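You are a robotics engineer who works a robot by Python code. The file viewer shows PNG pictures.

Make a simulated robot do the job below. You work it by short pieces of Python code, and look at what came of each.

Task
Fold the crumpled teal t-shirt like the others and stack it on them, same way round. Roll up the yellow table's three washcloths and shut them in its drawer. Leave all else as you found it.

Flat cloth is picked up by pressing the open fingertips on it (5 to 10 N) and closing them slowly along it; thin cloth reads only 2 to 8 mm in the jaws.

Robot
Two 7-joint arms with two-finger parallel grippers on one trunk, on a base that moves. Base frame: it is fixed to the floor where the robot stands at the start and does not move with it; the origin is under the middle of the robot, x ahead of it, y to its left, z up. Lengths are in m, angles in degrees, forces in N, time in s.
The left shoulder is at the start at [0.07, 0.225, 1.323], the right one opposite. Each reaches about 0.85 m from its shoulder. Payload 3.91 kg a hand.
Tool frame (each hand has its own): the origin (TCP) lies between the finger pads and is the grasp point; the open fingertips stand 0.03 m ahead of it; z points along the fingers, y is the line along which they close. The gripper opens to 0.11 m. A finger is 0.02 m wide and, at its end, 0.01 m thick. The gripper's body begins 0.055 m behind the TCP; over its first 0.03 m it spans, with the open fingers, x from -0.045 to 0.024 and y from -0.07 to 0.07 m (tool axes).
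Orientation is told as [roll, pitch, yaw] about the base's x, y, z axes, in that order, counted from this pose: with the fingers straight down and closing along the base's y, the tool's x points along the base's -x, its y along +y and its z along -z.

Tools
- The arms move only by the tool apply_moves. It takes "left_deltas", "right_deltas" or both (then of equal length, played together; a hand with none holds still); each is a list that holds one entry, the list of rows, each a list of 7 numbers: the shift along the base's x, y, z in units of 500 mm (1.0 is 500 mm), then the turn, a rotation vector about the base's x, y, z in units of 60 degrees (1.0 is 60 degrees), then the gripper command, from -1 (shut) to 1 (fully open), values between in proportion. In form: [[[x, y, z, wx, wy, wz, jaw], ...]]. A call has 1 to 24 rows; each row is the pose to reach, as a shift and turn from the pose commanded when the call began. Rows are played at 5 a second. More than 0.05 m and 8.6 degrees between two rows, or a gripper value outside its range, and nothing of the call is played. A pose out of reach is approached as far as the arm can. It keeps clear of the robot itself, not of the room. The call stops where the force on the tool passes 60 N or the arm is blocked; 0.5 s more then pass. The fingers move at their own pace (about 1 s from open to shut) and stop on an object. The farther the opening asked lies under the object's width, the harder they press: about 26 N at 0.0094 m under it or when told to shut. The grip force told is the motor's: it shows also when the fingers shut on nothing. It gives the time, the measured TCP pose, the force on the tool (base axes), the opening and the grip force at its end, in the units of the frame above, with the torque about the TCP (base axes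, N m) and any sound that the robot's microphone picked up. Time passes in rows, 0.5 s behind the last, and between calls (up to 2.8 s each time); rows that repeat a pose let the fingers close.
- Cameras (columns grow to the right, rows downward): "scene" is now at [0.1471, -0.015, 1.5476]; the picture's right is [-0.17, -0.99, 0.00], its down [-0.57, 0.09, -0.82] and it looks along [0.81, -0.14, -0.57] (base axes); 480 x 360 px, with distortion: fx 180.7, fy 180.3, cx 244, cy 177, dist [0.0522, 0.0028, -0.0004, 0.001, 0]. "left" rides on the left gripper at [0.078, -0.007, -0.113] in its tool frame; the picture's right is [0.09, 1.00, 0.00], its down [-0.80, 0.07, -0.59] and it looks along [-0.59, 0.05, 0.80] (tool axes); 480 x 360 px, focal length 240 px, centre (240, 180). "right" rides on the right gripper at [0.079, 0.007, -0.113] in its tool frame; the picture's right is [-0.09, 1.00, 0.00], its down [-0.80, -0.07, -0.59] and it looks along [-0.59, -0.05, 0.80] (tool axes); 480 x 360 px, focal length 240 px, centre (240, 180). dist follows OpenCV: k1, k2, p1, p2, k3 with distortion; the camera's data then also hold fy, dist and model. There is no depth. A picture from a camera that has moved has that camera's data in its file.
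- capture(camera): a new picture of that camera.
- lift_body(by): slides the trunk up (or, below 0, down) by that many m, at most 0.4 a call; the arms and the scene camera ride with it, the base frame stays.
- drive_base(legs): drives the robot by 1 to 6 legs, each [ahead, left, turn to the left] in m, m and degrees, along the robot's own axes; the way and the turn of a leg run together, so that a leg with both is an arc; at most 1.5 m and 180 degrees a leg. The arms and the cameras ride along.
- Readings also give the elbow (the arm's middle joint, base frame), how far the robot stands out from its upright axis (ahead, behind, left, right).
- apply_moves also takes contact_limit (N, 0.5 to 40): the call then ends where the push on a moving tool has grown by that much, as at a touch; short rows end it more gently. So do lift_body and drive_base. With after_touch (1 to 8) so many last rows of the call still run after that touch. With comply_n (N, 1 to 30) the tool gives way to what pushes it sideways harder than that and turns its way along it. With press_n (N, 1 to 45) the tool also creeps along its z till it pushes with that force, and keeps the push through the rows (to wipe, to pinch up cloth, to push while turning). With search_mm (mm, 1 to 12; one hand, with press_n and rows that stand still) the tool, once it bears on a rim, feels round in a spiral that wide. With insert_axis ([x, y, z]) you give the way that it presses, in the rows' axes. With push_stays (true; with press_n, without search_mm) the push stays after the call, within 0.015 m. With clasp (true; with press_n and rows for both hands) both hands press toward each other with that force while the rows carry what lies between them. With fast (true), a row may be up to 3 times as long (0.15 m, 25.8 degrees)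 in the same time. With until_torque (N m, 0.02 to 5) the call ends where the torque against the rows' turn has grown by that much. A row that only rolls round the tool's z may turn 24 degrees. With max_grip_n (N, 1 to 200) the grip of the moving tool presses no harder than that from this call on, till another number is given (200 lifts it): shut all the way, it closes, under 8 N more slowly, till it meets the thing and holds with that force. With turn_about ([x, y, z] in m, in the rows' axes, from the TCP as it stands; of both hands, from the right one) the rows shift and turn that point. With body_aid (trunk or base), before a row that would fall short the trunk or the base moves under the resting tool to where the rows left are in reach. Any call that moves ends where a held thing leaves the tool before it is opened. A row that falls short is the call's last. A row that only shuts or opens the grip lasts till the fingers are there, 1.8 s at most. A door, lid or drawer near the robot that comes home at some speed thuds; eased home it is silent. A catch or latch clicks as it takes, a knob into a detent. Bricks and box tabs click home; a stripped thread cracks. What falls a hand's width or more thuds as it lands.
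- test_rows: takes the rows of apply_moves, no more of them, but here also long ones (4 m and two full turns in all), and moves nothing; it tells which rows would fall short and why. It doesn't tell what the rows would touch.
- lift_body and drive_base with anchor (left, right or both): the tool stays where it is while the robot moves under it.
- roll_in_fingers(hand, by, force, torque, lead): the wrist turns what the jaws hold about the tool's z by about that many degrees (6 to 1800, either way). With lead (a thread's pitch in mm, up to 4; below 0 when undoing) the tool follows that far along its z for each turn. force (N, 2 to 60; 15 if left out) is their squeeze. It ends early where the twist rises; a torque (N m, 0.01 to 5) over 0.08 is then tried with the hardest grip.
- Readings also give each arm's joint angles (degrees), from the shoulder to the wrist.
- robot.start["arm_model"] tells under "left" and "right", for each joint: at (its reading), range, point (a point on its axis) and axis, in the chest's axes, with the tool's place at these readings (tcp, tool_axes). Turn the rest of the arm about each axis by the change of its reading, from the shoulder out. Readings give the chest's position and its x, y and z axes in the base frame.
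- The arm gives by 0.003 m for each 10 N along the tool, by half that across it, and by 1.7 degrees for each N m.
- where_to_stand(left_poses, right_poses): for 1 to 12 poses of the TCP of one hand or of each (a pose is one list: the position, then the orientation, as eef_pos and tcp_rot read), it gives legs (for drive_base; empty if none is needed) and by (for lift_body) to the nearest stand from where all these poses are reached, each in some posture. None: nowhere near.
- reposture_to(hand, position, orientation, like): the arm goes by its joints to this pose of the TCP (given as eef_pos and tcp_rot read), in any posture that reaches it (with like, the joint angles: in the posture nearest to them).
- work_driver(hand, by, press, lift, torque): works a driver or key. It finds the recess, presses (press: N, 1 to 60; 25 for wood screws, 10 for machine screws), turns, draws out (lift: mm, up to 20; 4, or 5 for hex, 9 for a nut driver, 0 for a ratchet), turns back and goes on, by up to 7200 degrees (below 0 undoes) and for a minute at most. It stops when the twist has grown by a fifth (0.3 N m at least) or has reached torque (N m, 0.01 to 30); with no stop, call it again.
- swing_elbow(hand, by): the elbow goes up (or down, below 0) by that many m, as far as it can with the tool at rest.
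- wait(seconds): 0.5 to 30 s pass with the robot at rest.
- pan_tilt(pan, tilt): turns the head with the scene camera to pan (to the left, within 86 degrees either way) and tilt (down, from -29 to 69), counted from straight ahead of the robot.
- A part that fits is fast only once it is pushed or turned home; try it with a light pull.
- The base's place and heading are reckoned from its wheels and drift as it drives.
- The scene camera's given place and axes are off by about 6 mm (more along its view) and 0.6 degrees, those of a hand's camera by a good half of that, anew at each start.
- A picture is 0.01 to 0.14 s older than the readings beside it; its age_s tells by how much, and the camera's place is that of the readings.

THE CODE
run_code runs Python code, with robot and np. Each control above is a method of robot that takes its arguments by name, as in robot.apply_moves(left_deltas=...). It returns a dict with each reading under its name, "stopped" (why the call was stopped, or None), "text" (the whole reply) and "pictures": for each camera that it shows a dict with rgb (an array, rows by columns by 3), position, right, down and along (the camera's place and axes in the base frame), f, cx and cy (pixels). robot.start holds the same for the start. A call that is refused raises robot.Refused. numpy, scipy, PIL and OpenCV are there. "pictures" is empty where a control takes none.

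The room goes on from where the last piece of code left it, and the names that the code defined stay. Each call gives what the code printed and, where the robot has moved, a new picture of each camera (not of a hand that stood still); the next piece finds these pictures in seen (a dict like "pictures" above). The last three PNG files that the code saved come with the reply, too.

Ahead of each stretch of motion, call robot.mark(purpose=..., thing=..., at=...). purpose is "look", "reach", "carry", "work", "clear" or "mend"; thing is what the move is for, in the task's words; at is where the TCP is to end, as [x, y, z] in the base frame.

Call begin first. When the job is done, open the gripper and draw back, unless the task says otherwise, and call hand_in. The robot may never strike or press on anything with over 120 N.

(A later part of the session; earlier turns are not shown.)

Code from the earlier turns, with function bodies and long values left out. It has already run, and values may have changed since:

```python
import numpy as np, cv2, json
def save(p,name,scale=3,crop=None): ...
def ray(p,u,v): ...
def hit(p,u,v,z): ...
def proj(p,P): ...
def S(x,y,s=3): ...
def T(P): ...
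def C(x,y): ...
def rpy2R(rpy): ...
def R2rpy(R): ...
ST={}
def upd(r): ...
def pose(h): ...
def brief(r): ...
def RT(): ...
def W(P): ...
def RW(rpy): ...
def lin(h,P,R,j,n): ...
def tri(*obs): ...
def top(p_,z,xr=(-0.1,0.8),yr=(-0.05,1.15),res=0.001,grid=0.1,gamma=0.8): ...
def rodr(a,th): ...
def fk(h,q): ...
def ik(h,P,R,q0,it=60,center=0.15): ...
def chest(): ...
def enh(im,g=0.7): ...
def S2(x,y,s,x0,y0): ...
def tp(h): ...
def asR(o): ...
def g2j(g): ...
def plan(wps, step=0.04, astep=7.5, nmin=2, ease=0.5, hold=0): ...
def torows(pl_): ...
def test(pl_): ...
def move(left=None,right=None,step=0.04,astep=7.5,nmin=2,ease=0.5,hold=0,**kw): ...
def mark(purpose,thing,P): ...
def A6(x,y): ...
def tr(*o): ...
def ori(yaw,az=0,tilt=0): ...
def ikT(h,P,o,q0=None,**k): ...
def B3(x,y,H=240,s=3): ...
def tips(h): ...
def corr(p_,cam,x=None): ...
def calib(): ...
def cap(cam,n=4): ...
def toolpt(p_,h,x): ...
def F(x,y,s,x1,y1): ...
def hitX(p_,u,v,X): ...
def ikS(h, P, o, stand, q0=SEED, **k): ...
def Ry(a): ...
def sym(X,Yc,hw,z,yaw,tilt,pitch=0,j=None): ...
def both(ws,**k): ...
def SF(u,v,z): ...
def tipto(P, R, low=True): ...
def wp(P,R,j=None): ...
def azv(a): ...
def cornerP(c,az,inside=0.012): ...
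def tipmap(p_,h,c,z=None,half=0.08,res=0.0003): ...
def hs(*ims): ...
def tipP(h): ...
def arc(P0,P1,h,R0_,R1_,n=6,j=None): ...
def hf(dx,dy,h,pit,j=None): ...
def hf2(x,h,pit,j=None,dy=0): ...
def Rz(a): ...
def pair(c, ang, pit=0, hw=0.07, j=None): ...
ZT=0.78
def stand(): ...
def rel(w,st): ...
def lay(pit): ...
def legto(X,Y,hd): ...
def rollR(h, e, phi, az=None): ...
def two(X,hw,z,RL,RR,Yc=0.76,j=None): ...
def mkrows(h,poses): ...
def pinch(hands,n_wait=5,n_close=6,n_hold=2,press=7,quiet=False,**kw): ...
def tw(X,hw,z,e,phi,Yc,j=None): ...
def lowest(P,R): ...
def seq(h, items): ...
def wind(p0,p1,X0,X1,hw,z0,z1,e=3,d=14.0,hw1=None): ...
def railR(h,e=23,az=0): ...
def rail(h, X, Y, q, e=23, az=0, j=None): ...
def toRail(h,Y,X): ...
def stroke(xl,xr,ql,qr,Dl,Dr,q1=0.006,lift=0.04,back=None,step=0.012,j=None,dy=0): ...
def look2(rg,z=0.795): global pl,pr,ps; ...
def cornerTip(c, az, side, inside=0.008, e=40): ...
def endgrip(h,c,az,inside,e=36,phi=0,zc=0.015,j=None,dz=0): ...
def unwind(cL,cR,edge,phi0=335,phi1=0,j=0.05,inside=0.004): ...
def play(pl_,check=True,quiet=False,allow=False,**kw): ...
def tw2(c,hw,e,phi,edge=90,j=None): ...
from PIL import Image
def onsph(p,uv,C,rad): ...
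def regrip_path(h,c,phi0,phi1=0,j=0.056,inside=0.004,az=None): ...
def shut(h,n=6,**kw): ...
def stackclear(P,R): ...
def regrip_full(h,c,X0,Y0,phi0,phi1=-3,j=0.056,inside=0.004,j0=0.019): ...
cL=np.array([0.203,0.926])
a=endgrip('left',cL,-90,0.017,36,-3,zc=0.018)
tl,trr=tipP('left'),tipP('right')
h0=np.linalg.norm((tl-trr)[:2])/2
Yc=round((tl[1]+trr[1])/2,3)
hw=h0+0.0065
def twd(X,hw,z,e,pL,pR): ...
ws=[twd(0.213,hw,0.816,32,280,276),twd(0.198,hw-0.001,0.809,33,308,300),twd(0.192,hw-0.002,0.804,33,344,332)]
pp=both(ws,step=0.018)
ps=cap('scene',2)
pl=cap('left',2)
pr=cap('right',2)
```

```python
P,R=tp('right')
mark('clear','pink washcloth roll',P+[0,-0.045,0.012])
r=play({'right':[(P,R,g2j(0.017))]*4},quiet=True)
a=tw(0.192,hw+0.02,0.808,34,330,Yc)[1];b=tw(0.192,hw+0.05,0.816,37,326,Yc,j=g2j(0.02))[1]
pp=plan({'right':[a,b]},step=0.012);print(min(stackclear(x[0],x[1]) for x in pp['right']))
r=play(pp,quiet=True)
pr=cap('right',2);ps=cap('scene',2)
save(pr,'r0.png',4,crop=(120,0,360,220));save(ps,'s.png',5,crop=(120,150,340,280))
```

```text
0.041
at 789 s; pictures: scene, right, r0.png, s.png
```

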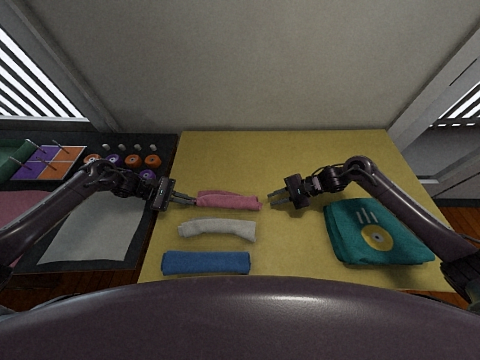

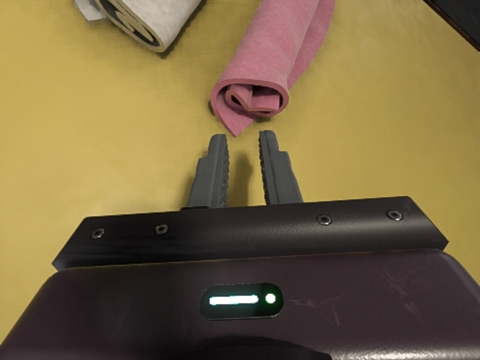

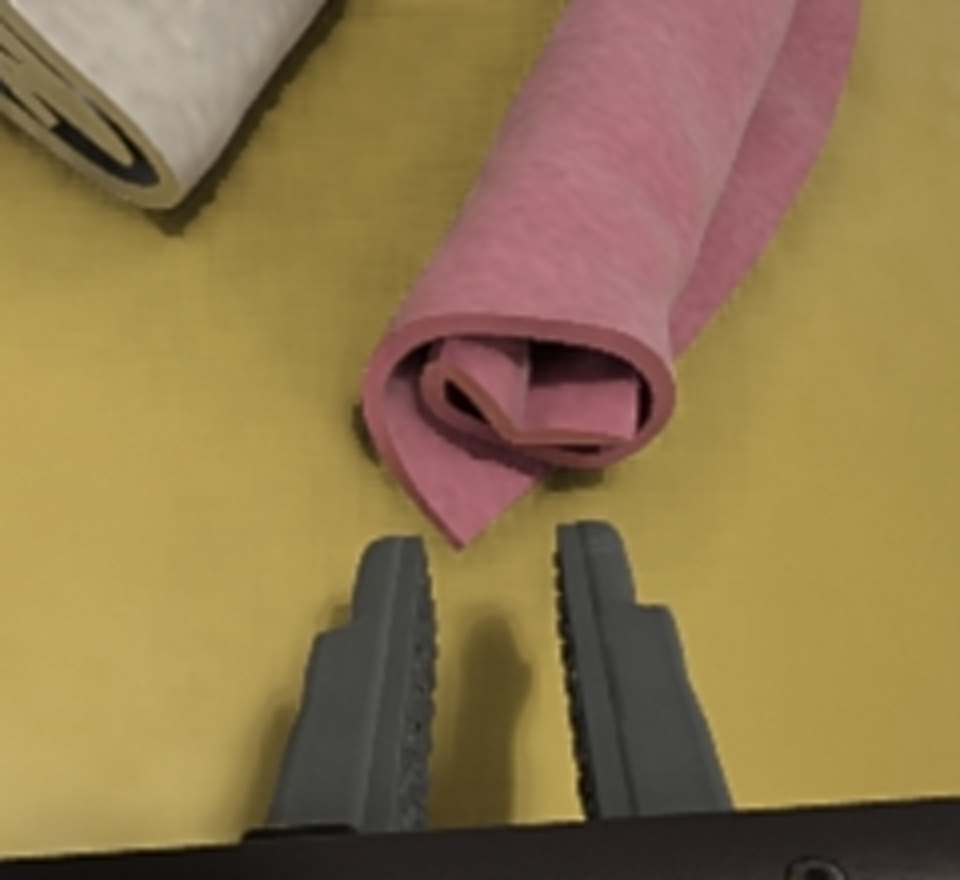

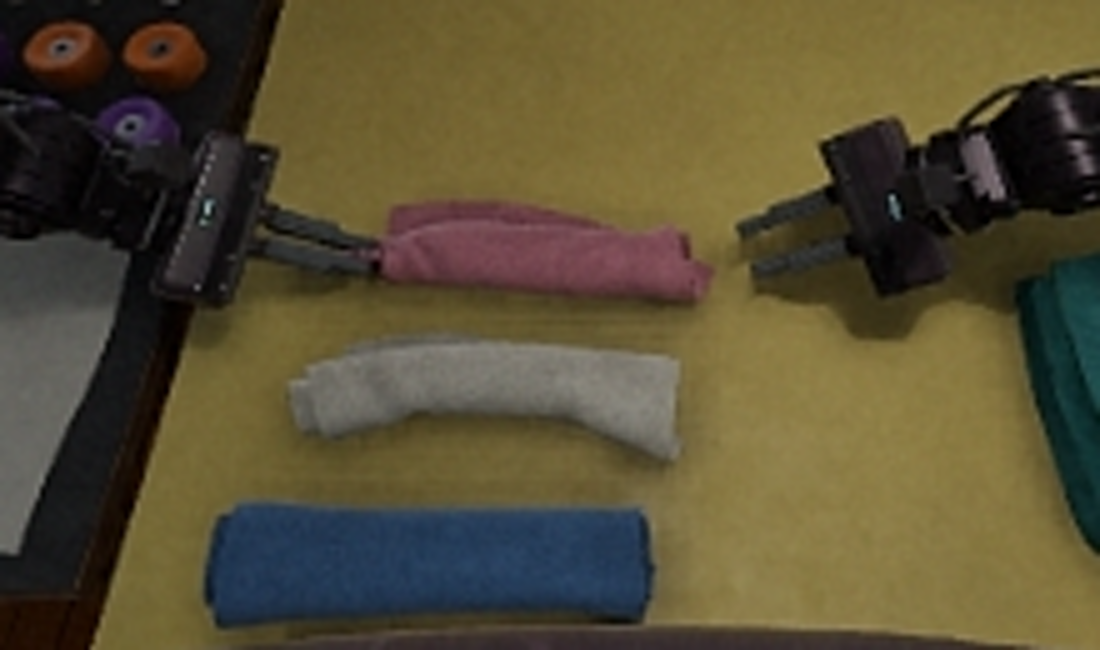

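```python
P,R=tp('left')
mark('clear','pink washcloth roll',P+[0,0.045,0.012])
r=play({'left':[(P,R,g2j(0.024))]*4},quiet=True)
a=tw(0.192,hw+0.018,0.808,33,342,Yc)[0];b=tw(0.192,hw+0.045,0.815,35,338,Yc,j=g2j(0.026))[0]
r=play(plan({'left':[a,b]},step=0.012))
pr=cap('right',2);pl=cap('left',2);ps=cap('scene',4)
Image.fromarray(np.concatenate([pl['rgb'][0:180,120:360],pr['rgb'][0:180,120:360]],1)).resize((1440,540),Image.BICUBIC).save('h.png')
Image.fromarray(top(ps,ZT+0.012,(-0.07,0.32),(0.55,1.1),0.0005,0.05)).save('t.png')
```

```text
t=791.9 stop=None
 l pos=[0.192 0.985 0.833] rot=[-28.   49.4  55.1] F=[ 1.4  1.5 -0.5] gap=0.0241 gf=0.1 q=[ 25  59 -36  80 -74  28 161] elb=[-0.09  1.2   1.08]
 r pos=[0.192 0.608 0.834] rot=[ 36.6  41.9 -41.5] F=[-1.8  0.3  1.6] gap=0.0201 gf=0.0 q=[ 22  45 -34  92 -69   9 164] elb=[-0.08  0.29  1.02]
  | left joints allow a turn about the tool's z of: [360.0, -10.0]
at 792 s; pictures: scene, left, h.png, t.png
```

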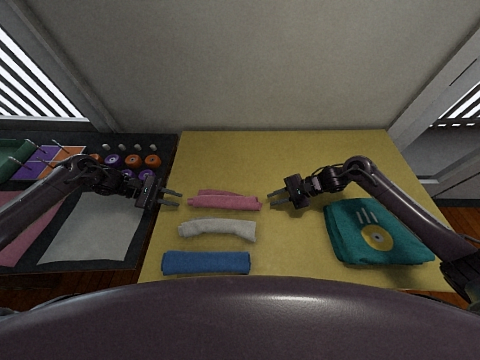

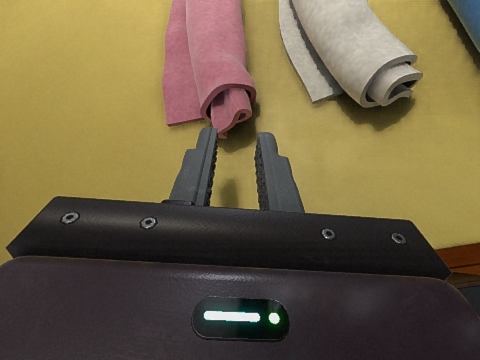

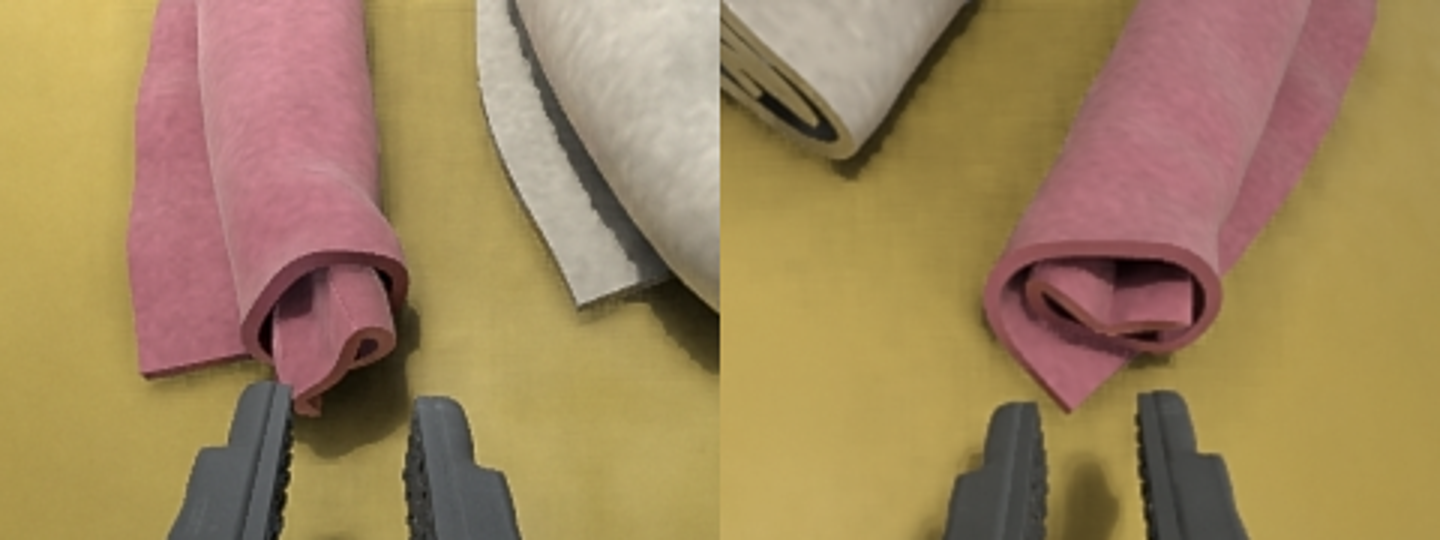

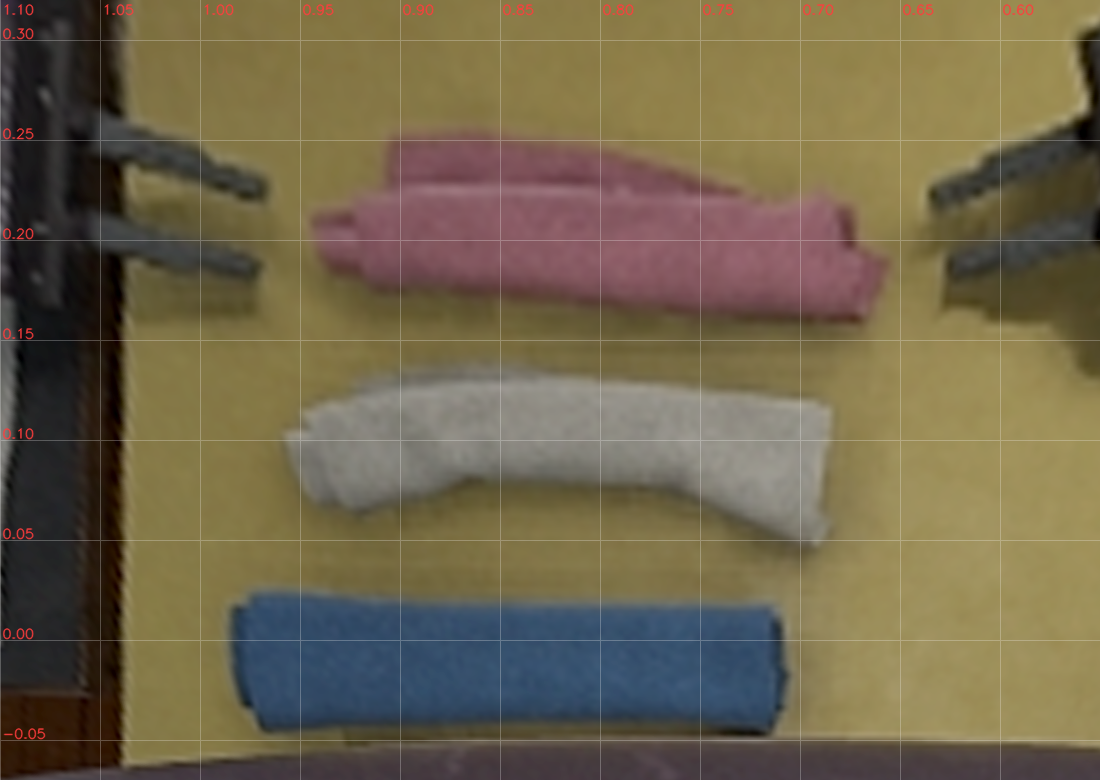

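```python
def topR(h,tilt,phi,az=0): return rollR(h,90-tilt,phi,az)
def tcp(tip,R): return np.array(tip,float)-0.03*R[:,2]
import itertools
for st in [(-0.50,0.72,1.221,-30),(-0.50,0.66,1.221,-20),(-0.46,0.66,1.16,-25),(-0.52,0.60,1.18,-10)]:
    print('stand',st)
    for phi in (90,-90):
        out=[]
        for tip,tilt in(((0.2,0.80,0.79),45),((-0.005,0.845,0.79),0),((-0.15,0.42,0.68),10),((-0.27,0.42,0.68),-25)):
            R=topR('left',tilt,phi);out.append(ikS('left',tcp(tip,R),R,st,q0=[30,30,-30,80,-20,-40,60 if phi>0 else -100]))
        print('  L',phi,*out,sep='\n      ')
    for e,phi in((15,90),(40,90),(40,180)):
        out=[]
        for X in(-0.10,-0.36):
            R=rollR('right',e,phi,0);out.append(ikS('right',tcp((X,0.335,0.695),R),R,st,q0=[0,20,-20,90,0,-40,-80 if phi==90 else 0]))
        print('  R',e,phi,*out,sep='\n      ')
```

```text
stand (-0.5, 0.72, 1.221, -30)
  L
      90
      [ 25  64 -52  95 -19 -51  15] e=0.000 m=48 elb=[-0.14  1.07  1.09]
      [ 48  75 -69 109 -74 -16  60] e=0.000 m=10 elb=[-0.12  1.09  1.16]
      [ 32  -8 -53  56 -49 -75  39] e=0.000 m=15 elb=[-0.21  0.75  0.98]
      [ 45 -16 -59  30 -78 -33  61] e=0.000 m=6 elb=[-0.2   0.69  1.03]
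  L
      -90
      [  62   67  -96   95  -22  -47 -144] e=0.000 m=27 elb=[-0.09  1.05  1.15]
      [  51   76  -73  109  -73  -15 -120] e=0.000 m=10 elb=[-0.12  1.09  1.17]
      [  44   -9  -67   49  -65  -60 -117] e=0.000 m=14 elb=[-0.18  0.72  1.01]
      [  54  -15  -87   35  -73   -5 -105] e=0.000 m=7 elb=[-0.18  0.68  1.06]
  R
      15
      90
      [ -4  23 -25  74  -7  16 -74] e=0.000 m=45 elb=[-0.61  0.4   0.94]
      [-44  39 -11  90   2  37 -70] e=0.000 m=21 elb=[-0.78  0.41  1.04]
  R
      40
      90
      [ -2  24 -21  87 -20 -21 -69] e=0.000 m=47 elb=[-0.61  0.39  0.94]
      [-51  32   7 109 -22   0 -74] e=0.000 m=15 elb=[-0.8   0.44  1.05]
  R
      40
      180
      [ -3  21 -17  87 -22 -23  17] e=0.000 m=43 elb=[-0.6   0.4   0.94]
      [-49  23  13 108 -32  -3   9] e=0.000 m=17 elb=[-0.78  0.49  1.03]
stand (-0.5, 0.66, 1.221, -20)
  L
      90
      [ 32  57 -56  90 -19 -46   6] e=0.000 m=53 elb=[-0.18  1.04  1.08]
      [ 62  69 -83 103 -73 -13  51] e=0.000 m=10 elb=[-0.16  1.07  1.17]
      [ 28  -7 -56  63 -49 -77  34] e=0.000 m=15 elb=[-0.24  0.75  0.96]
      [ 51 -14 -87  44 -76 -10  73] e=0.000 m=7 elb=[-0.18  0.69  1.04]
  L
      -90
      [  71   59 -106   90  -20  -41 -147] e=0.000 m=24 elb=[-0.13  1.03  1.16]
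      [  66   69  -87  103  -72  -12 -128] e=0.000 m=11 elb=[-0.16  1.07  1.17]
      [  41   -8  -72   56  -67  -61 -118] e=0.000 m=14 elb=[-0.2   0.72  1.  ]
      [  56  -14  -98   47  -72    1 -101] e=0.000 m=8 elb=[-0.17  0.68  1.06]
  R
      15
      90
      [-16  25 -25  84   8  14 -71] e=0.000 m=48 elb=[-0.61  0.33  0.95]
      [-48  44 -32  91  39  35 -56] e=0.000 m=17 elb=[-0.73  0.29  1.06]
  R
      40
      90
      [-15  28 -21  98  -7 -23 -67] e=0.000 m=46 elb=[-0.61  0.32  0.96]
      [-49  64 -37 113  35  -2 -53] e=0.000 m=16 elb=[-0.7   0.21  1.12]
  R
      40
      180
      [-16  24 -17  98  -9 -24  19] e=0.000 m=46 elb=[-0.61  0.34  0.95]
      [-65  35  -2 114   2   3  18] e=0.001 m=1 elb=[-0.78  0.34  1.1 ]
stand (-0.46, 0.66, 1.16, -25)
  L
      90
      [ 20  73 -43 109 -30 -50  22] e=0.000 m=34 elb=[-0.14  1.07  1.07]
      [ 41  84 -55 121 -81 -11  60] e=0.000 m=3 elb=[-0.15  1.09  1.13]
      [ 13  -5 -47  85 -37 -96  18] e=0.000 m=17 elb=[-0.25  0.76  0.87]
      [  65   -4 -102   74  -68    4  102] e=0.000 m=16 elb=[-0.08  0.68  1.03]
  L
      -90
      [  49   77  -76  109  -29  -48 -149] e=0.000 m=23 elb=[-0.12  1.07  1.11]
      [  43   84  -57  121  -80  -11 -120] e=0.000 m=3 elb=[-0.14  1.09  1.13]
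      [  15   -9  -42   80  -62  -97 -141] e=0.000 m=13 elb=[-0.25  0.74  0.88]
      [  67   -5 -104   75  -66    6  -77] e=0.000 m=18 elb=[-0.08  0.68  1.04]
  R
      15
      90
      [-23  31 -24 100   6   7 -71] e=0.000 m=43 elb=[-0.63  0.33  0.91]
      [-52  60 -40 104  51  30 -52] e=0.000 m=14 elb=[-0.71  0.25  1.05]
  R
      40
      90
      [-19  32 -18 112 -12 -30 -64] e=0.000 m=32 elb=[-0.62  0.32  0.91]
      [-61  -8  34 124 -53  -6 -93] e=0.000 m=4 elb=[-0.71  0.56  1.  ]
  R
      40
      180
      [-21  27 -14 111 -15 -31  22] e=0.000 m=32 elb=[-0.62  0.34  0.9 ]
      [-61  -9  34 124 -54  -6  -4] e=0.000 m=5 elb=[-0.71  0.57  1.  ]
stand (-0.52, 0.6, 1.18, -10)
  L
      90
      [ 43  50 -57  83 -28 -41   1] e=0.000 m=56 elb=[-0.23  1.    1.04]
      [  85   60 -102   94  -74   -4   44] e=0.000 m=9 elb=[-0.21  1.03  1.16]
      [ 20  -8 -50  74 -49 -87  19] e=0.000 m=15 elb=[-0.31  0.74  0.91]
      [  66  -12 -107   62  -71    9   85] e=0.000 m=10 elb=[-0.17  0.68  1.06]
  L
      -90
      [  81   51 -111   83  -25  -31 -149] e=0.000 m=23 elb=[-0.18  0.99  1.14]
      [  88   60 -106   95  -73   -2 -135] e=0.000 m=11 elb=[-0.21  1.03  1.17]
      [  49   -7  -80   64  -79  -52 -107] e=0.000 m=5 elb=[-0.2   0.71  0.99]
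      [  67  -12 -109   63  -69   11  -94] e=0.000 m=10 elb=[-0.17  0.68  1.06]
  R
      15
      90
      [-24  29 -29  97  24   6 -68] e=0.000 m=42 elb=[-0.61  0.25  0.93]
      [-47  47 -52  99  65  25 -53] e=0.000 m=19 elb=[-0.68  0.19  1.02]
  R
      40
      90
      [-22  32 -23 110   7 -31 -64] e=0.000 m=33 elb=[-0.6   0.23  0.93]
      [-33  67 -71 121  62 -11 -56] e=0.000 m=21 elb=[-0.61  0.11  1.06]
  R
      40
      180
      [-24  28 -19 110   4 -31  22] e=0.000 m=33 elb=[-0.61  0.25  0.93]
      [-34  67 -69 121  62 -11  33] e=0.000 m=22 elb=[-0.61  0.11  1.06]
at 792 s; pictures: none, as the robot has not moved
```

```python
st=(-0.56,0.54,1.221,-15)
for tip,tilt in(((0.2,0.80,0.79),45),((-0.005,0.845,0.79),5),((-0.15,0.42,0.68),10),((-0.27,0.42,0.68),-25)):
    R=topR('left',tilt,90);print(ikS('left',tcp(tip,R),R,st,q0=[30,30,-30,80,-20,-40,60]))
for X in(-0.10,-0.36):
    R=rollR('right',30,270,0);print(ikS('right',tcp((X,0.335,0.695),R),R,st,q0=[0,20,-20,90,0,-40,100]))
L=seq('left',[([0.20,0.975,0.85],45,320,-84,None),([0.21,1.0,0.89],58,250,-56,None),([0.215,1.03,0.915],70,170,-20,g2j(0.05)),([0.215,1.05,0.925],80,90,15,g2j(0.075))])
Rr=seq('right',[([0.19,0.625,0.855],38,320,84,None),([0.19,0.62,0.90],39,304,62,None),([0.19,0.625,0.935],36,286,38,None),([0.19,0.63,0.95],32,270,15,g2j(0.05))])
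pp=plan({'left':L,'right':Rr},astep=12,step=0.03)
print(len(pp['left']),test(pp),[round(min(lowest(x[0],x[1]) for x in pp[h]),3) for h in pp],min(stackclear(x[0],x[1]) for x in pp['right']))
print(legto(-0.56,0.54,-15))
```

```text
[ 38  54 -54  70 -22 -28  -4] e=0.000 m=62 elb=[-0.26  0.93  1.08]
[ 54  70 -69  86 -71 -13  26] e=0.000 m=13 elb=[-0.27  0.98  1.16]
[ 23   6 -48  76 -59 -76  29] e=0.000 m=25 elb=[-0.31  0.72  0.95]
[  61    4 -104   67  -69    4   78] e=0.000 m=14 elb=[-0.19  0.67  1.07]
[-13  14 -31  90  14 -14 101] e=0.000 m=37 elb=[-0.62  0.26  0.93]
[-37  43 -55 106  48   2 112] e=0.000 m=29 elb=[-0.73  0.15  1.03]
16 every row is in reach [np.float64(0.048), np.float64(0.044)] 0.055
[-0.2933023783943779, -0.22511146814721872, -15.06256487696597]
at 792 s; pictures: scene
```

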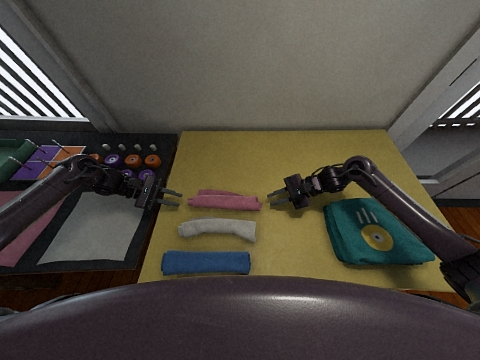

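```python
mark('reach','drawer handle',[-0.17,0.335,0.75])
r=play(pp,fast=True)
r=upd(robot.drive_base(legs=[legto(-0.56,0.54,-15)]));brief(r);print(stand())
ps=cap('scene',6); save(ps,'s.png',3)
pr=cap('right',3); save(pr,'r0.png',2)
Image.fromarray(top(ps,ZT,(-0.3,0.68),(-0.05,1.15),0.001,0.1)).save('t.png')
```

```text
t=795.6 stop=None
 l pos=[0.21  1.049 0.954] rot=[ 10.1  -0.3 -74.9] F=[ 0.8 -0.1 -0.9] gap=0.0748 gf=0.0 q=[ 89  70 -90 113 -84  -9  57] elb=[-0.05  1.22  1.22]
 r pos=[0.166 0.624 0.966] rot=[ 57.9   0.1 -75. ] F=[ 0.3 -1.3  1.1] gap=0.0503 gf=0.1 q=[-10  40 -44 142  37 -56  98] elb=[-0.2   0.32  0.99]
  | left joints allow a turn about the tool's z of: [230.0, -110.0]
  | right joints allow a turn about the tool's z of: [0.0, -360.0]
t=799.6 stop=None
 l pos=[-0.032  0.737  0.954] rot=[ 10.   -0.2 -90. ] F=[ 0.6 -0.4  0.7] gap=0.0748 gf=0.1 q=[ 89  70 -90 113 -84  -9  57] elb=[-0.24  0.97  1.22]
 r pos=[-0.186  0.337  0.966] rot=[ 58.2  -0.2 -90.4] F=[-1.6 -0.  -0.4] gap=0.0503 gf=0.0 q=[  2  49 -56 142  42 -57 105] elb=[-0.59  0.09  1.01]
(np.float64(-0.5529147179414314), np.float64(0.5417768801302438), np.float64(1.2213), np.float64(-15.23743512303403))
at 800 s; pictures: scene, right, left, s.png, r0.png, t.png
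```

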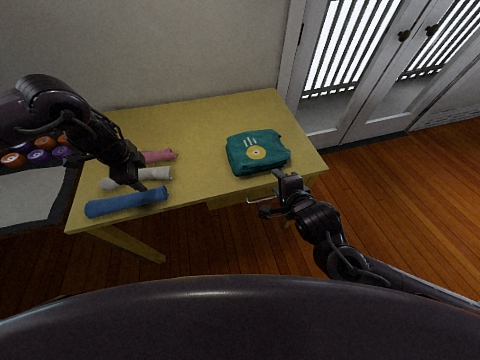

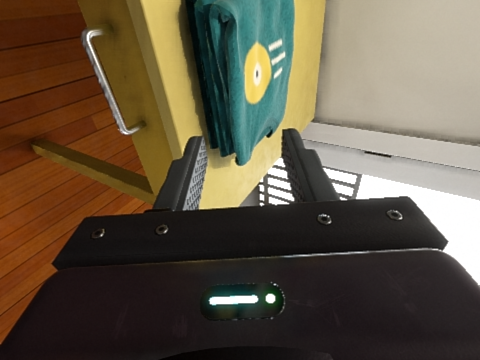

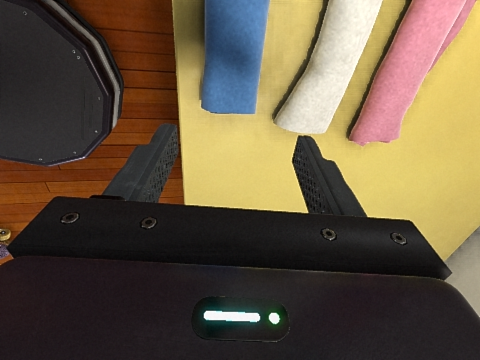

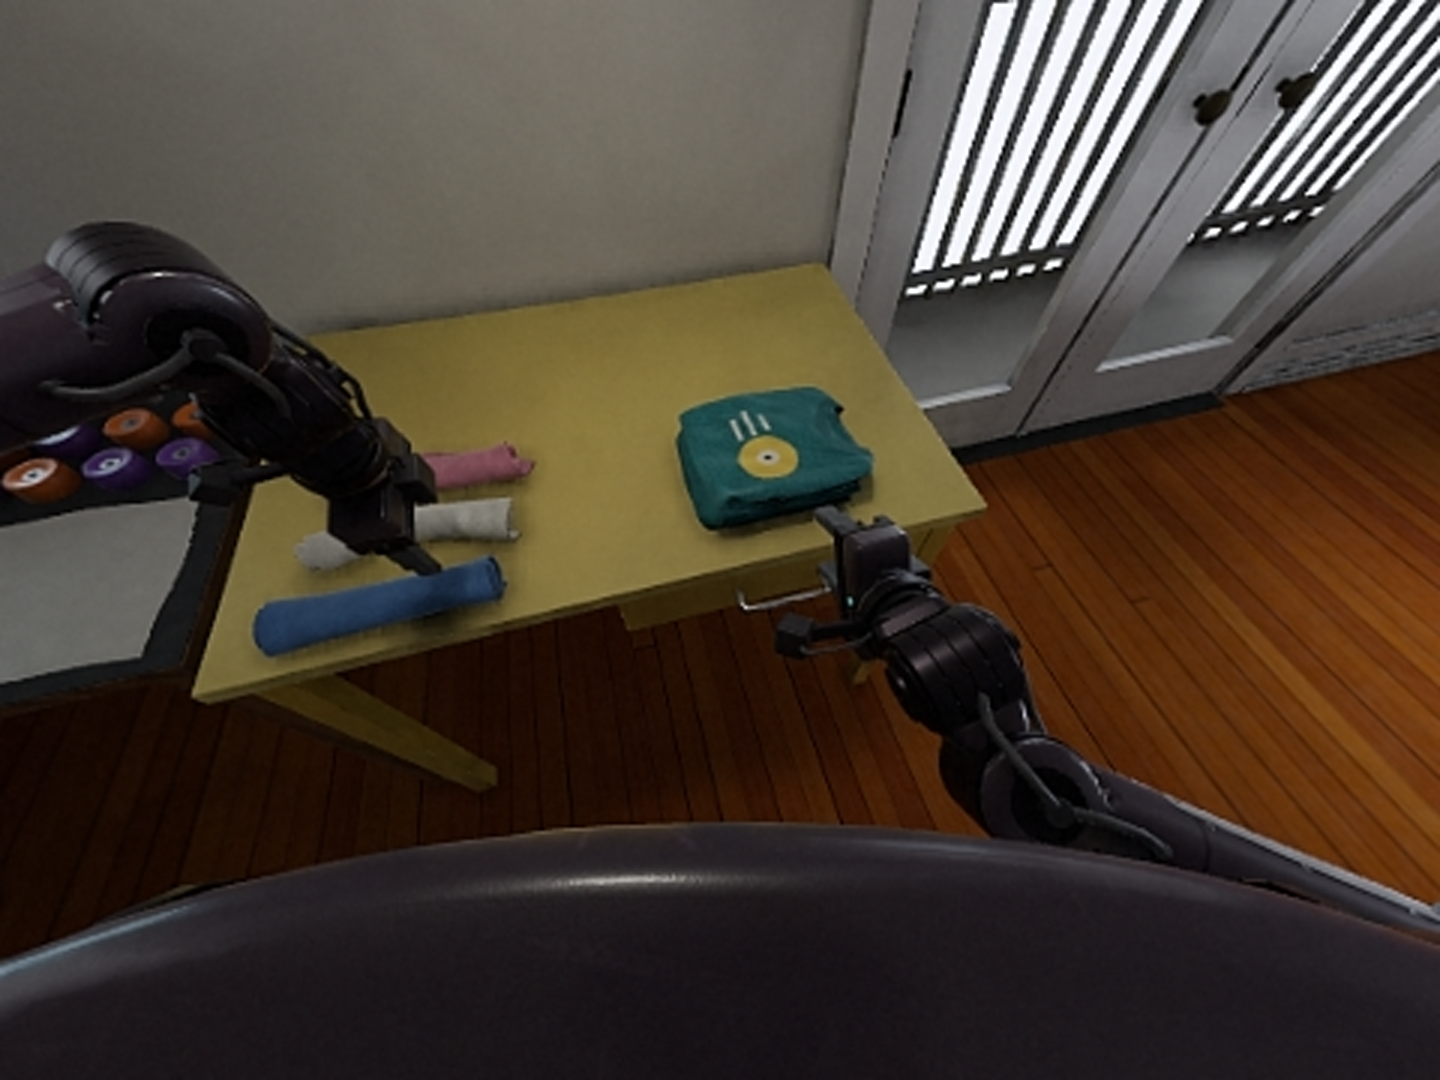

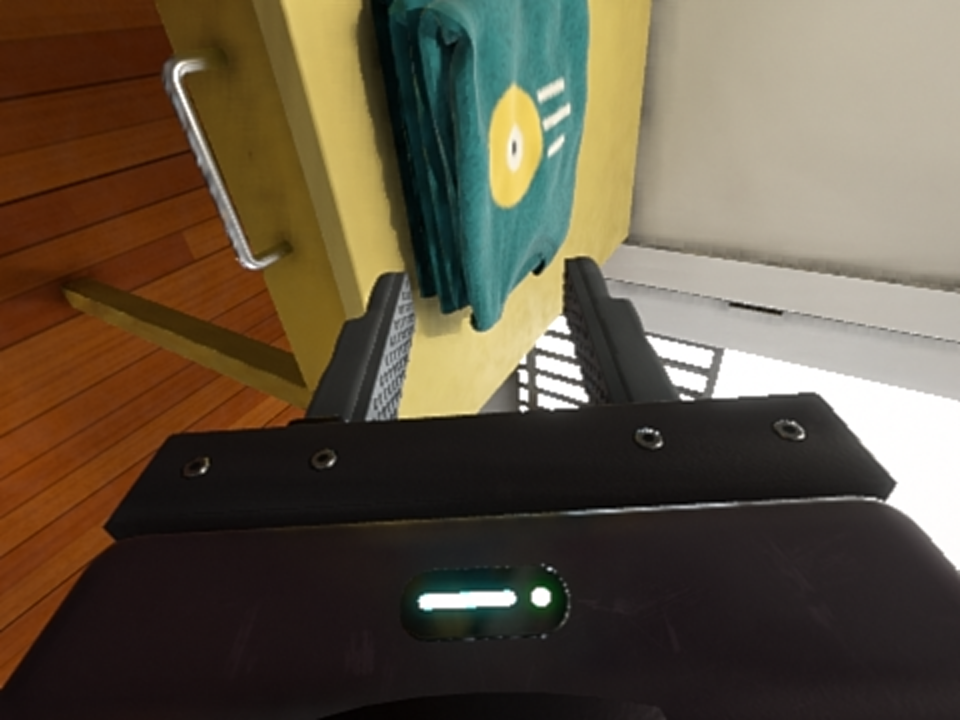

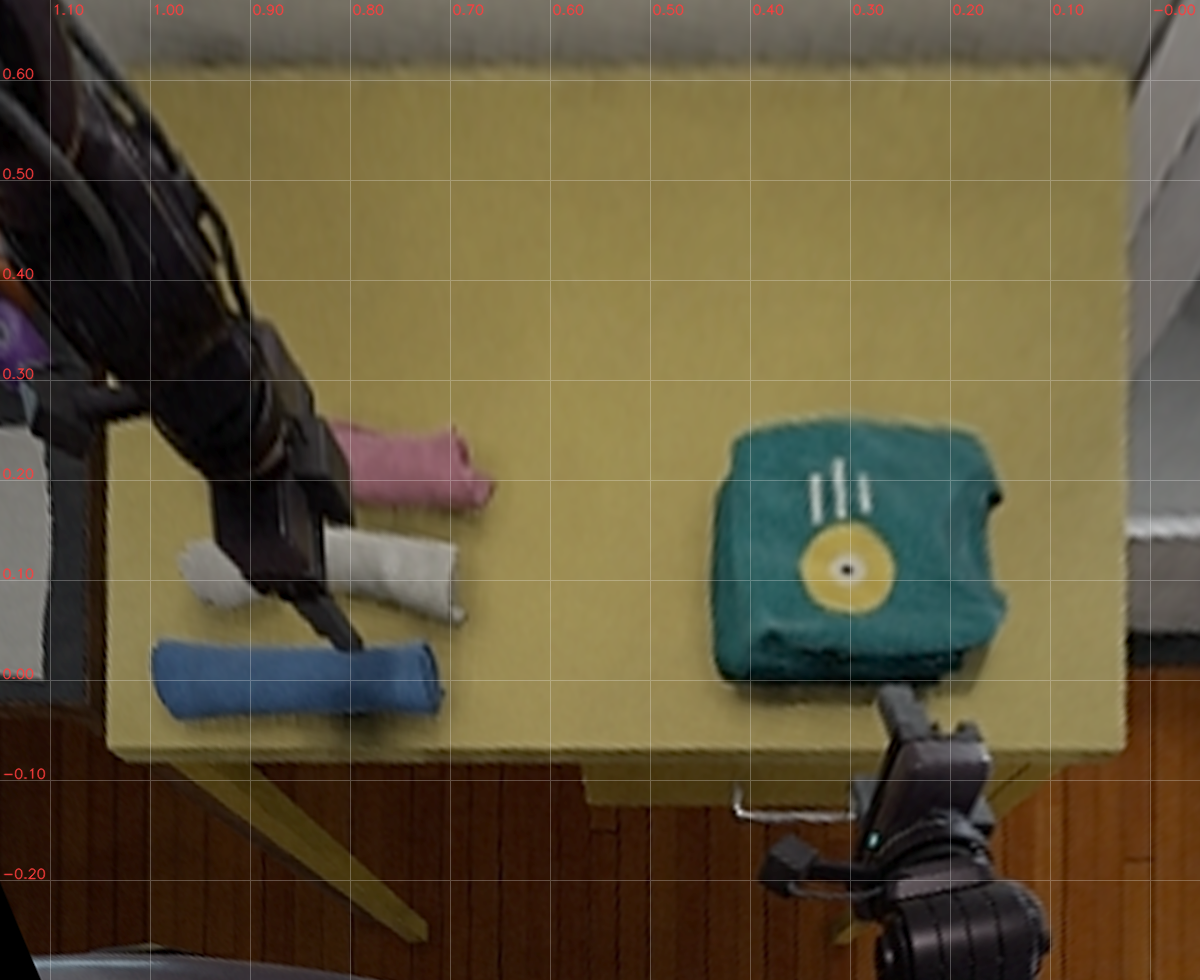

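```python
pr_hi=pr;ps_d=ps
print(tr((ps,(745/3,607/3)),(pr,(170/2,68/2))))
Rr=seq('right',[([-0.175,0.337,0.84],30,270,0,None),([-0.165,0.335,0.725],24,270,0,g2j(0.045))])
L=seq('left',[([-0.018,0.80,0.895],82,90,0,None),([-0.012,0.847,0.845],85,90,0,g2j(0.078))])
pp=plan({'left':L,'right':Rr},step=0.035)
print(len(pp['left']),test(pp))
mark('reach','drawer handle',pp['right'][-1][0])
r=play(pp)
pr=cap('right',3); save(pr,'r0.png',3)
pl=cap('left',3)
Image.fromarray(tipmap(pl,'left',(0.02,0.847),z=ZT+0.015,half=0.15,res=0.0004)).save('t.png')
```

```text
[-0.102  0.4    0.712] [0.0013, 0.0013]
[-0.102  0.4    0.712]
7 every row is in reach
t=802.2 stop=None
 l pos=[-0.015  0.847  0.875] rot=[  5.1   0.  -90.1] F=[ 1.2  1.5 -0.5] gap=0.0779 gf=0.0 q=[  85   78 -100   97  -72   -6   34] elb=[-0.27  1.    1.21]
 r pos=[-0.193  0.334  0.737] rot=[ 65.8  -0.1 -90.1] F=[-2.2  1.2 -0.3] gap=0.0442 gf=0.1 q=[ -4  39 -65 100  43 -14 119] elb=[-0.6   0.14  0.98]
  | left joints allow a turn about the tool's z of: [210.0, -140.0]
  | right joints allow a turn about the tool's z of: [90.0, -320.0]
at 802 s; pictures: scene, right, left, r0.png, t.png
```

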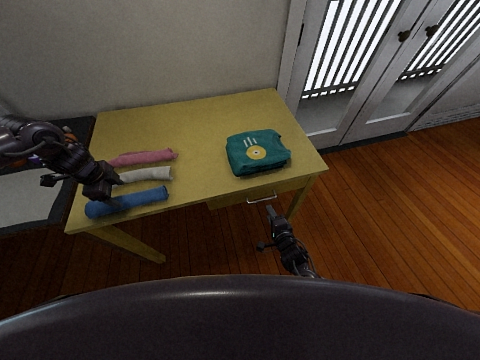

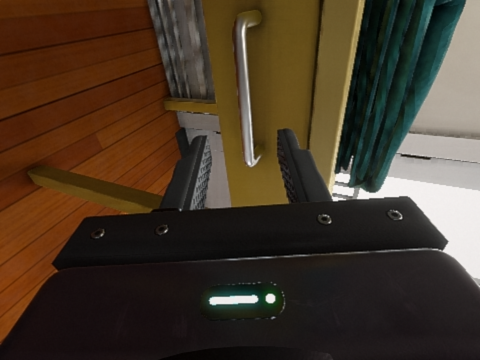

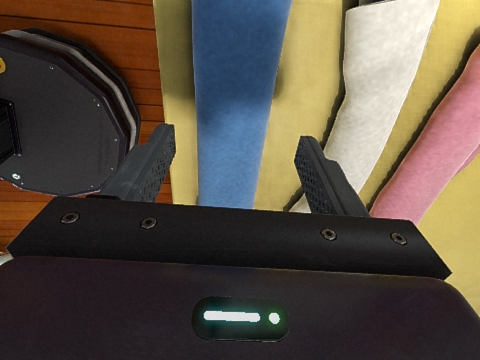

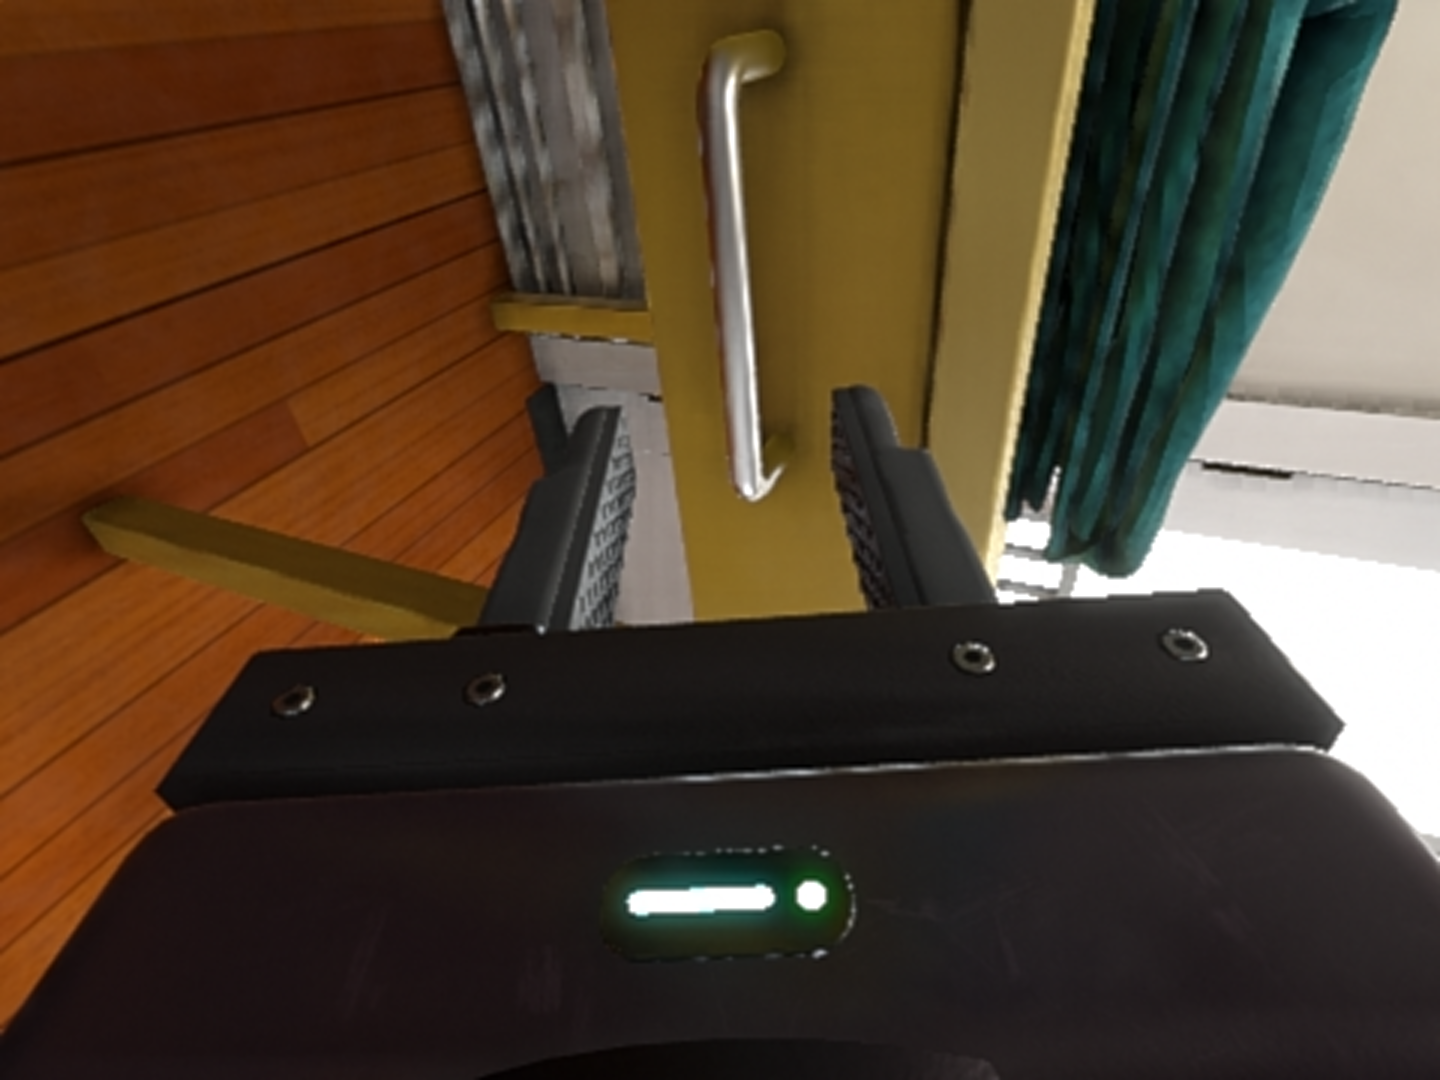

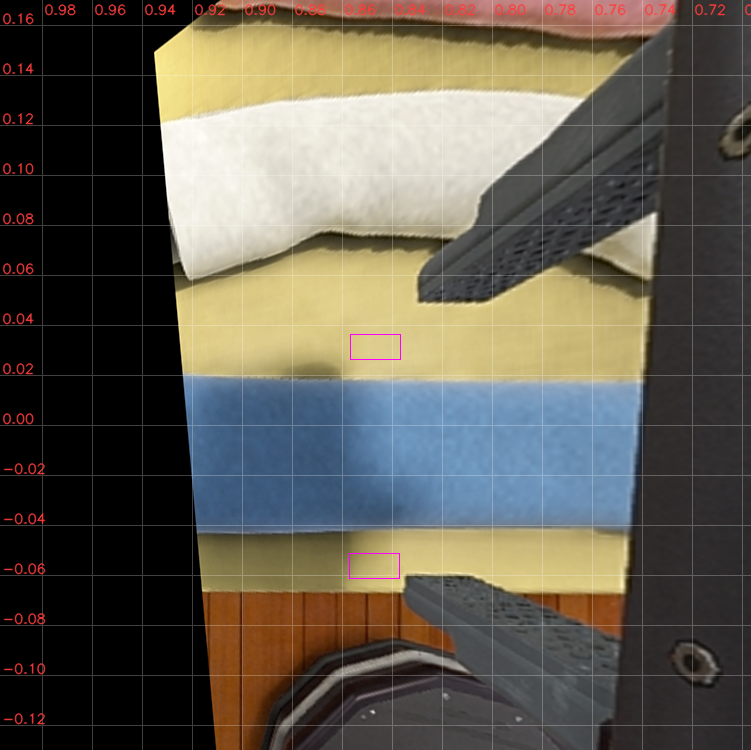

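```python
ps=cap('scene',6); save(ps,'s.png',8,crop=(195,160,335,230))
Hl=tr((pr_hi,(171/2,70/2)),(pr,(722/3,66/3)))
Hr=tr((pr_hi,(250/2,263/2)),(pr,(750/3,487/3)))
Bl=tr((pr_hi,(205/2,62/2)),(pr,(765/3,52/3)))
Br=tr((pr_hi,(283/2,250/2)),(pr,(780/3,448/3)))
def hitX(p,u,v,X):
    o,d=ray(p,u,v);a=T(o);b=T(o+d);s=(X-a[0])/(b[0]-a[0]);return np.round(a+s*(b-a),3)
for uv in((608/3,5/3),(692/3,615/3),(965/3,20/3),(928/3,440/3),(1080/3,20/3)): print(uv,hitX(pr,*uv,-0.067))
print(hitX(ps,628/3,630/3,-0.067),hitX(ps,620/3,603/3,-0.067))
```

```text
[-0.096  0.4    0.699] [0.0005, 0.0005]
[-0.096  0.274  0.698] [0.0002, 0.0002]
[-0.075  0.401  0.702] [0.0004, 0.0004]
[-0.066  0.272  0.697] [0.0005, 0.0005]
(202.66666666666666, 1.6666666666666667) [-0.067  0.415  0.65 ]
(230.66666666666666, 205.0) [-0.067  0.171  0.647]
(321.6666666666667, 6.666666666666667) [-0.067  0.404  0.753]
(309.3333333333333, 146.66666666666666) [-0.067  0.285  0.753]
(360.0, 6.666666666666667) [-0.067  0.402  0.779]
[-0.067  0.571  0.663] [-0.067  0.568  0.749]
at 802 s; pictures: s.png
```

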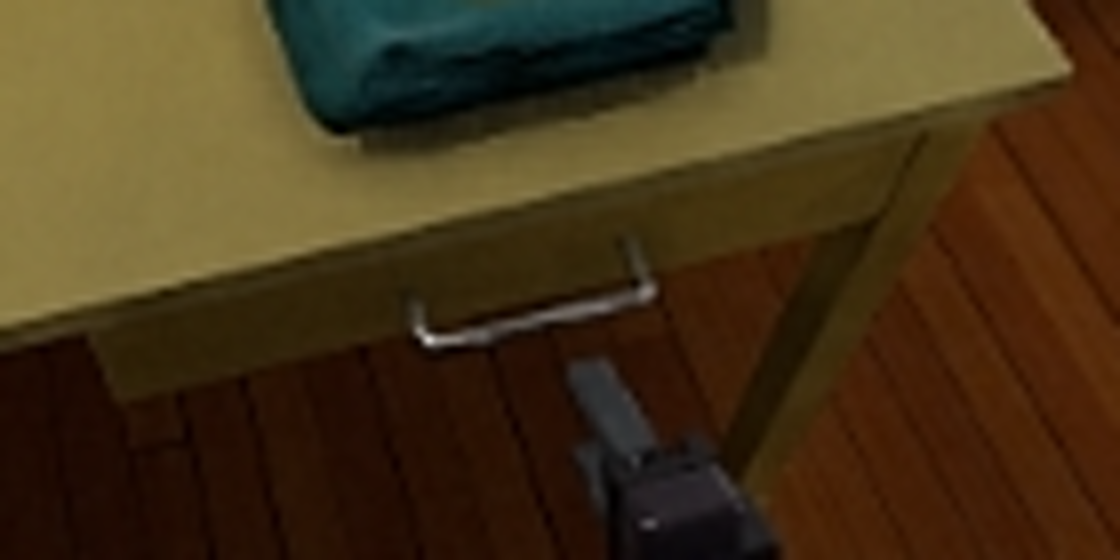

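```python
H=np.array([-0.096,0.337,0.6987]);RH=rollR('right',22,270,0)
Pg=H+RH[:,2]*0.013-0.03*RH[:,2]
mark('reach','drawer handle',Pg)
r=play(plan({'right':[(Pg,RH,g2j(0.034))]},step=0.02),quiet=True)
pr=cap('right',1);a=pr['rgb'][0:230,120:360]
P,R=tp('right')
r=play({'right':[(Pg,RH,-1)]*6},max_grip_n=40)
mark('work','pull the drawer open',Pg+[-0.26,0,0])
r=play(plan({'right':[(Pg+[-0.02,0,0],RH,-1)]},step=0.005,ease=0),contact_limit=25)
pr=cap('right',1);b=pr['rgb'][0:230,120:360]
Image.fromarray(np.concatenate([a,b],1)).resize((1440,690),Image.BICUBIC).save('h.png')
```

```text
t=805.0 stop=None
 l pos=[-0.015  0.847  0.875] rot=[  5.1   0.  -90.1] F=[ 0.3  0.3 -1.3] gap=0.0779 gf=0.2 q=[  85   78 -100   98  -72   -6   34] elb=[-0.27  1.    1.21]
 r pos=[-0.112  0.337  0.703] rot=[ 67.7  -0.3 -89.8] F=[-2.6  0.2 -2.1] gap=0.0109 gf=25.9 q=[  5  28 -63  82  36 -10 124] elb=[-0.55  0.18  0.95]
  | right joints allow a turn about the tool's z of: [90.0, -340.0]
t=806.2 stop=None
 l pos=[-0.014  0.847  0.875] rot=[  5.1   0.  -90.1] F=[0.3 1.3 1.6] gap=0.0779 gf=0.1 q=[  85   78 -100   98  -72   -6   34] elb=[-0.27  1.    1.21]
 r pos=[-0.13   0.337  0.703] rot=[ 67.7  -0.2 -90. ] F=[  0.3   0.9 -10.4] gap=0.0109 gf=25.5 q=[  3  29 -64  85  38 -10 123] elb=[-0.56  0.17  0.95]
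  | right joints allow a turn about the tool's z of: [90.0, -340.0]
at 806 s; pictures: scene, right, h.png
```

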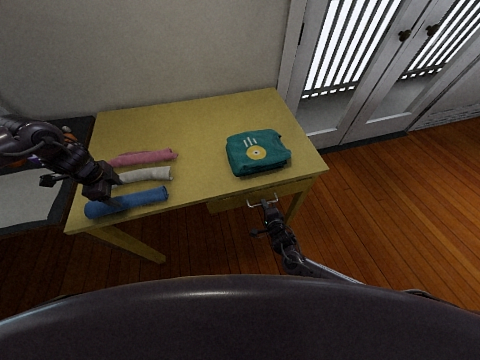

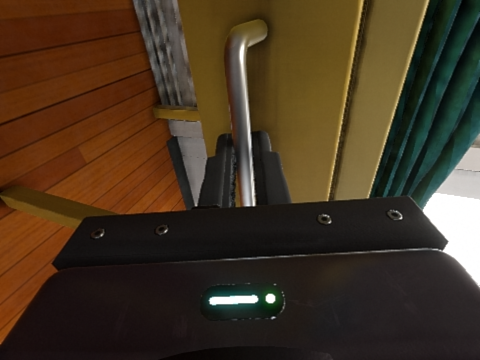

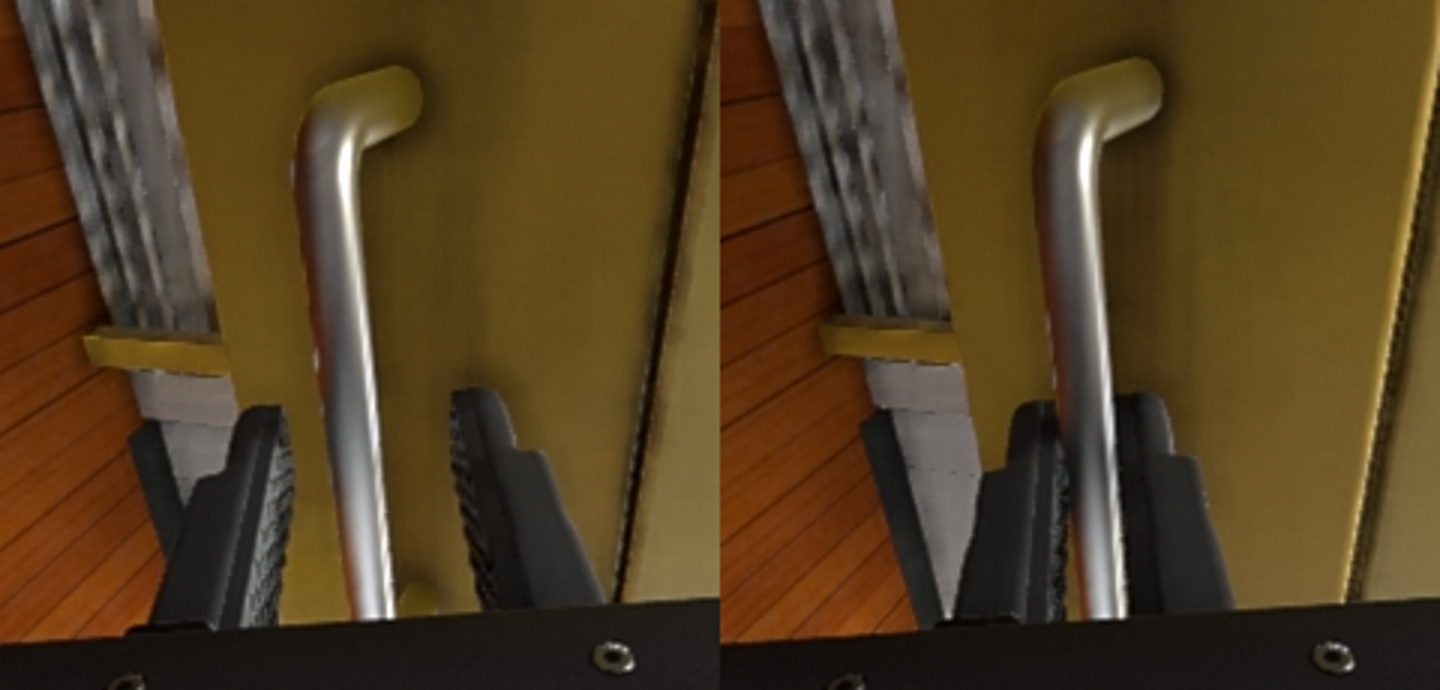

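```python
P0=Pg+[-0.22,0,-0.0012]
pp=plan({'right':[(Pg+[-0.04,0,-0.0012],RH,-1),(P0,RH,-1)]},step=0.018,ease=0.8)
print(len(pp['right']),test(pp))
r=play(pp,comply_n=6)
ps=cap('scene',6); save(ps,'s.png',5,crop=(170,140,370,290))
pr=cap('right',2); save(pr,'r0.png',2)
```

```text
14 every row is in reach
t=809.5 stop=None
 l pos=[-0.015  0.847  0.875] rot=[  5.1   0.  -90.1] F=[0.7 1.  1.6] gap=0.0779 gf=0.0 q=[  85   78 -100   97  -71   -6   34] elb=[-0.27  1.    1.21]
 r pos=[-0.33   0.337  0.702] rot=[ 71.   -0.1 -89.9] F=[-0.3  0.1  6.7] gap=0.0109 gf=26.1 q=[-22  40 -67  94  56   8 120] elb=[-0.67  0.16  0.99]
  | right joints allow a turn about the tool's z of: [100.0, -300.0]
at 810 s; pictures: scene, right, s.png, r0.png
```

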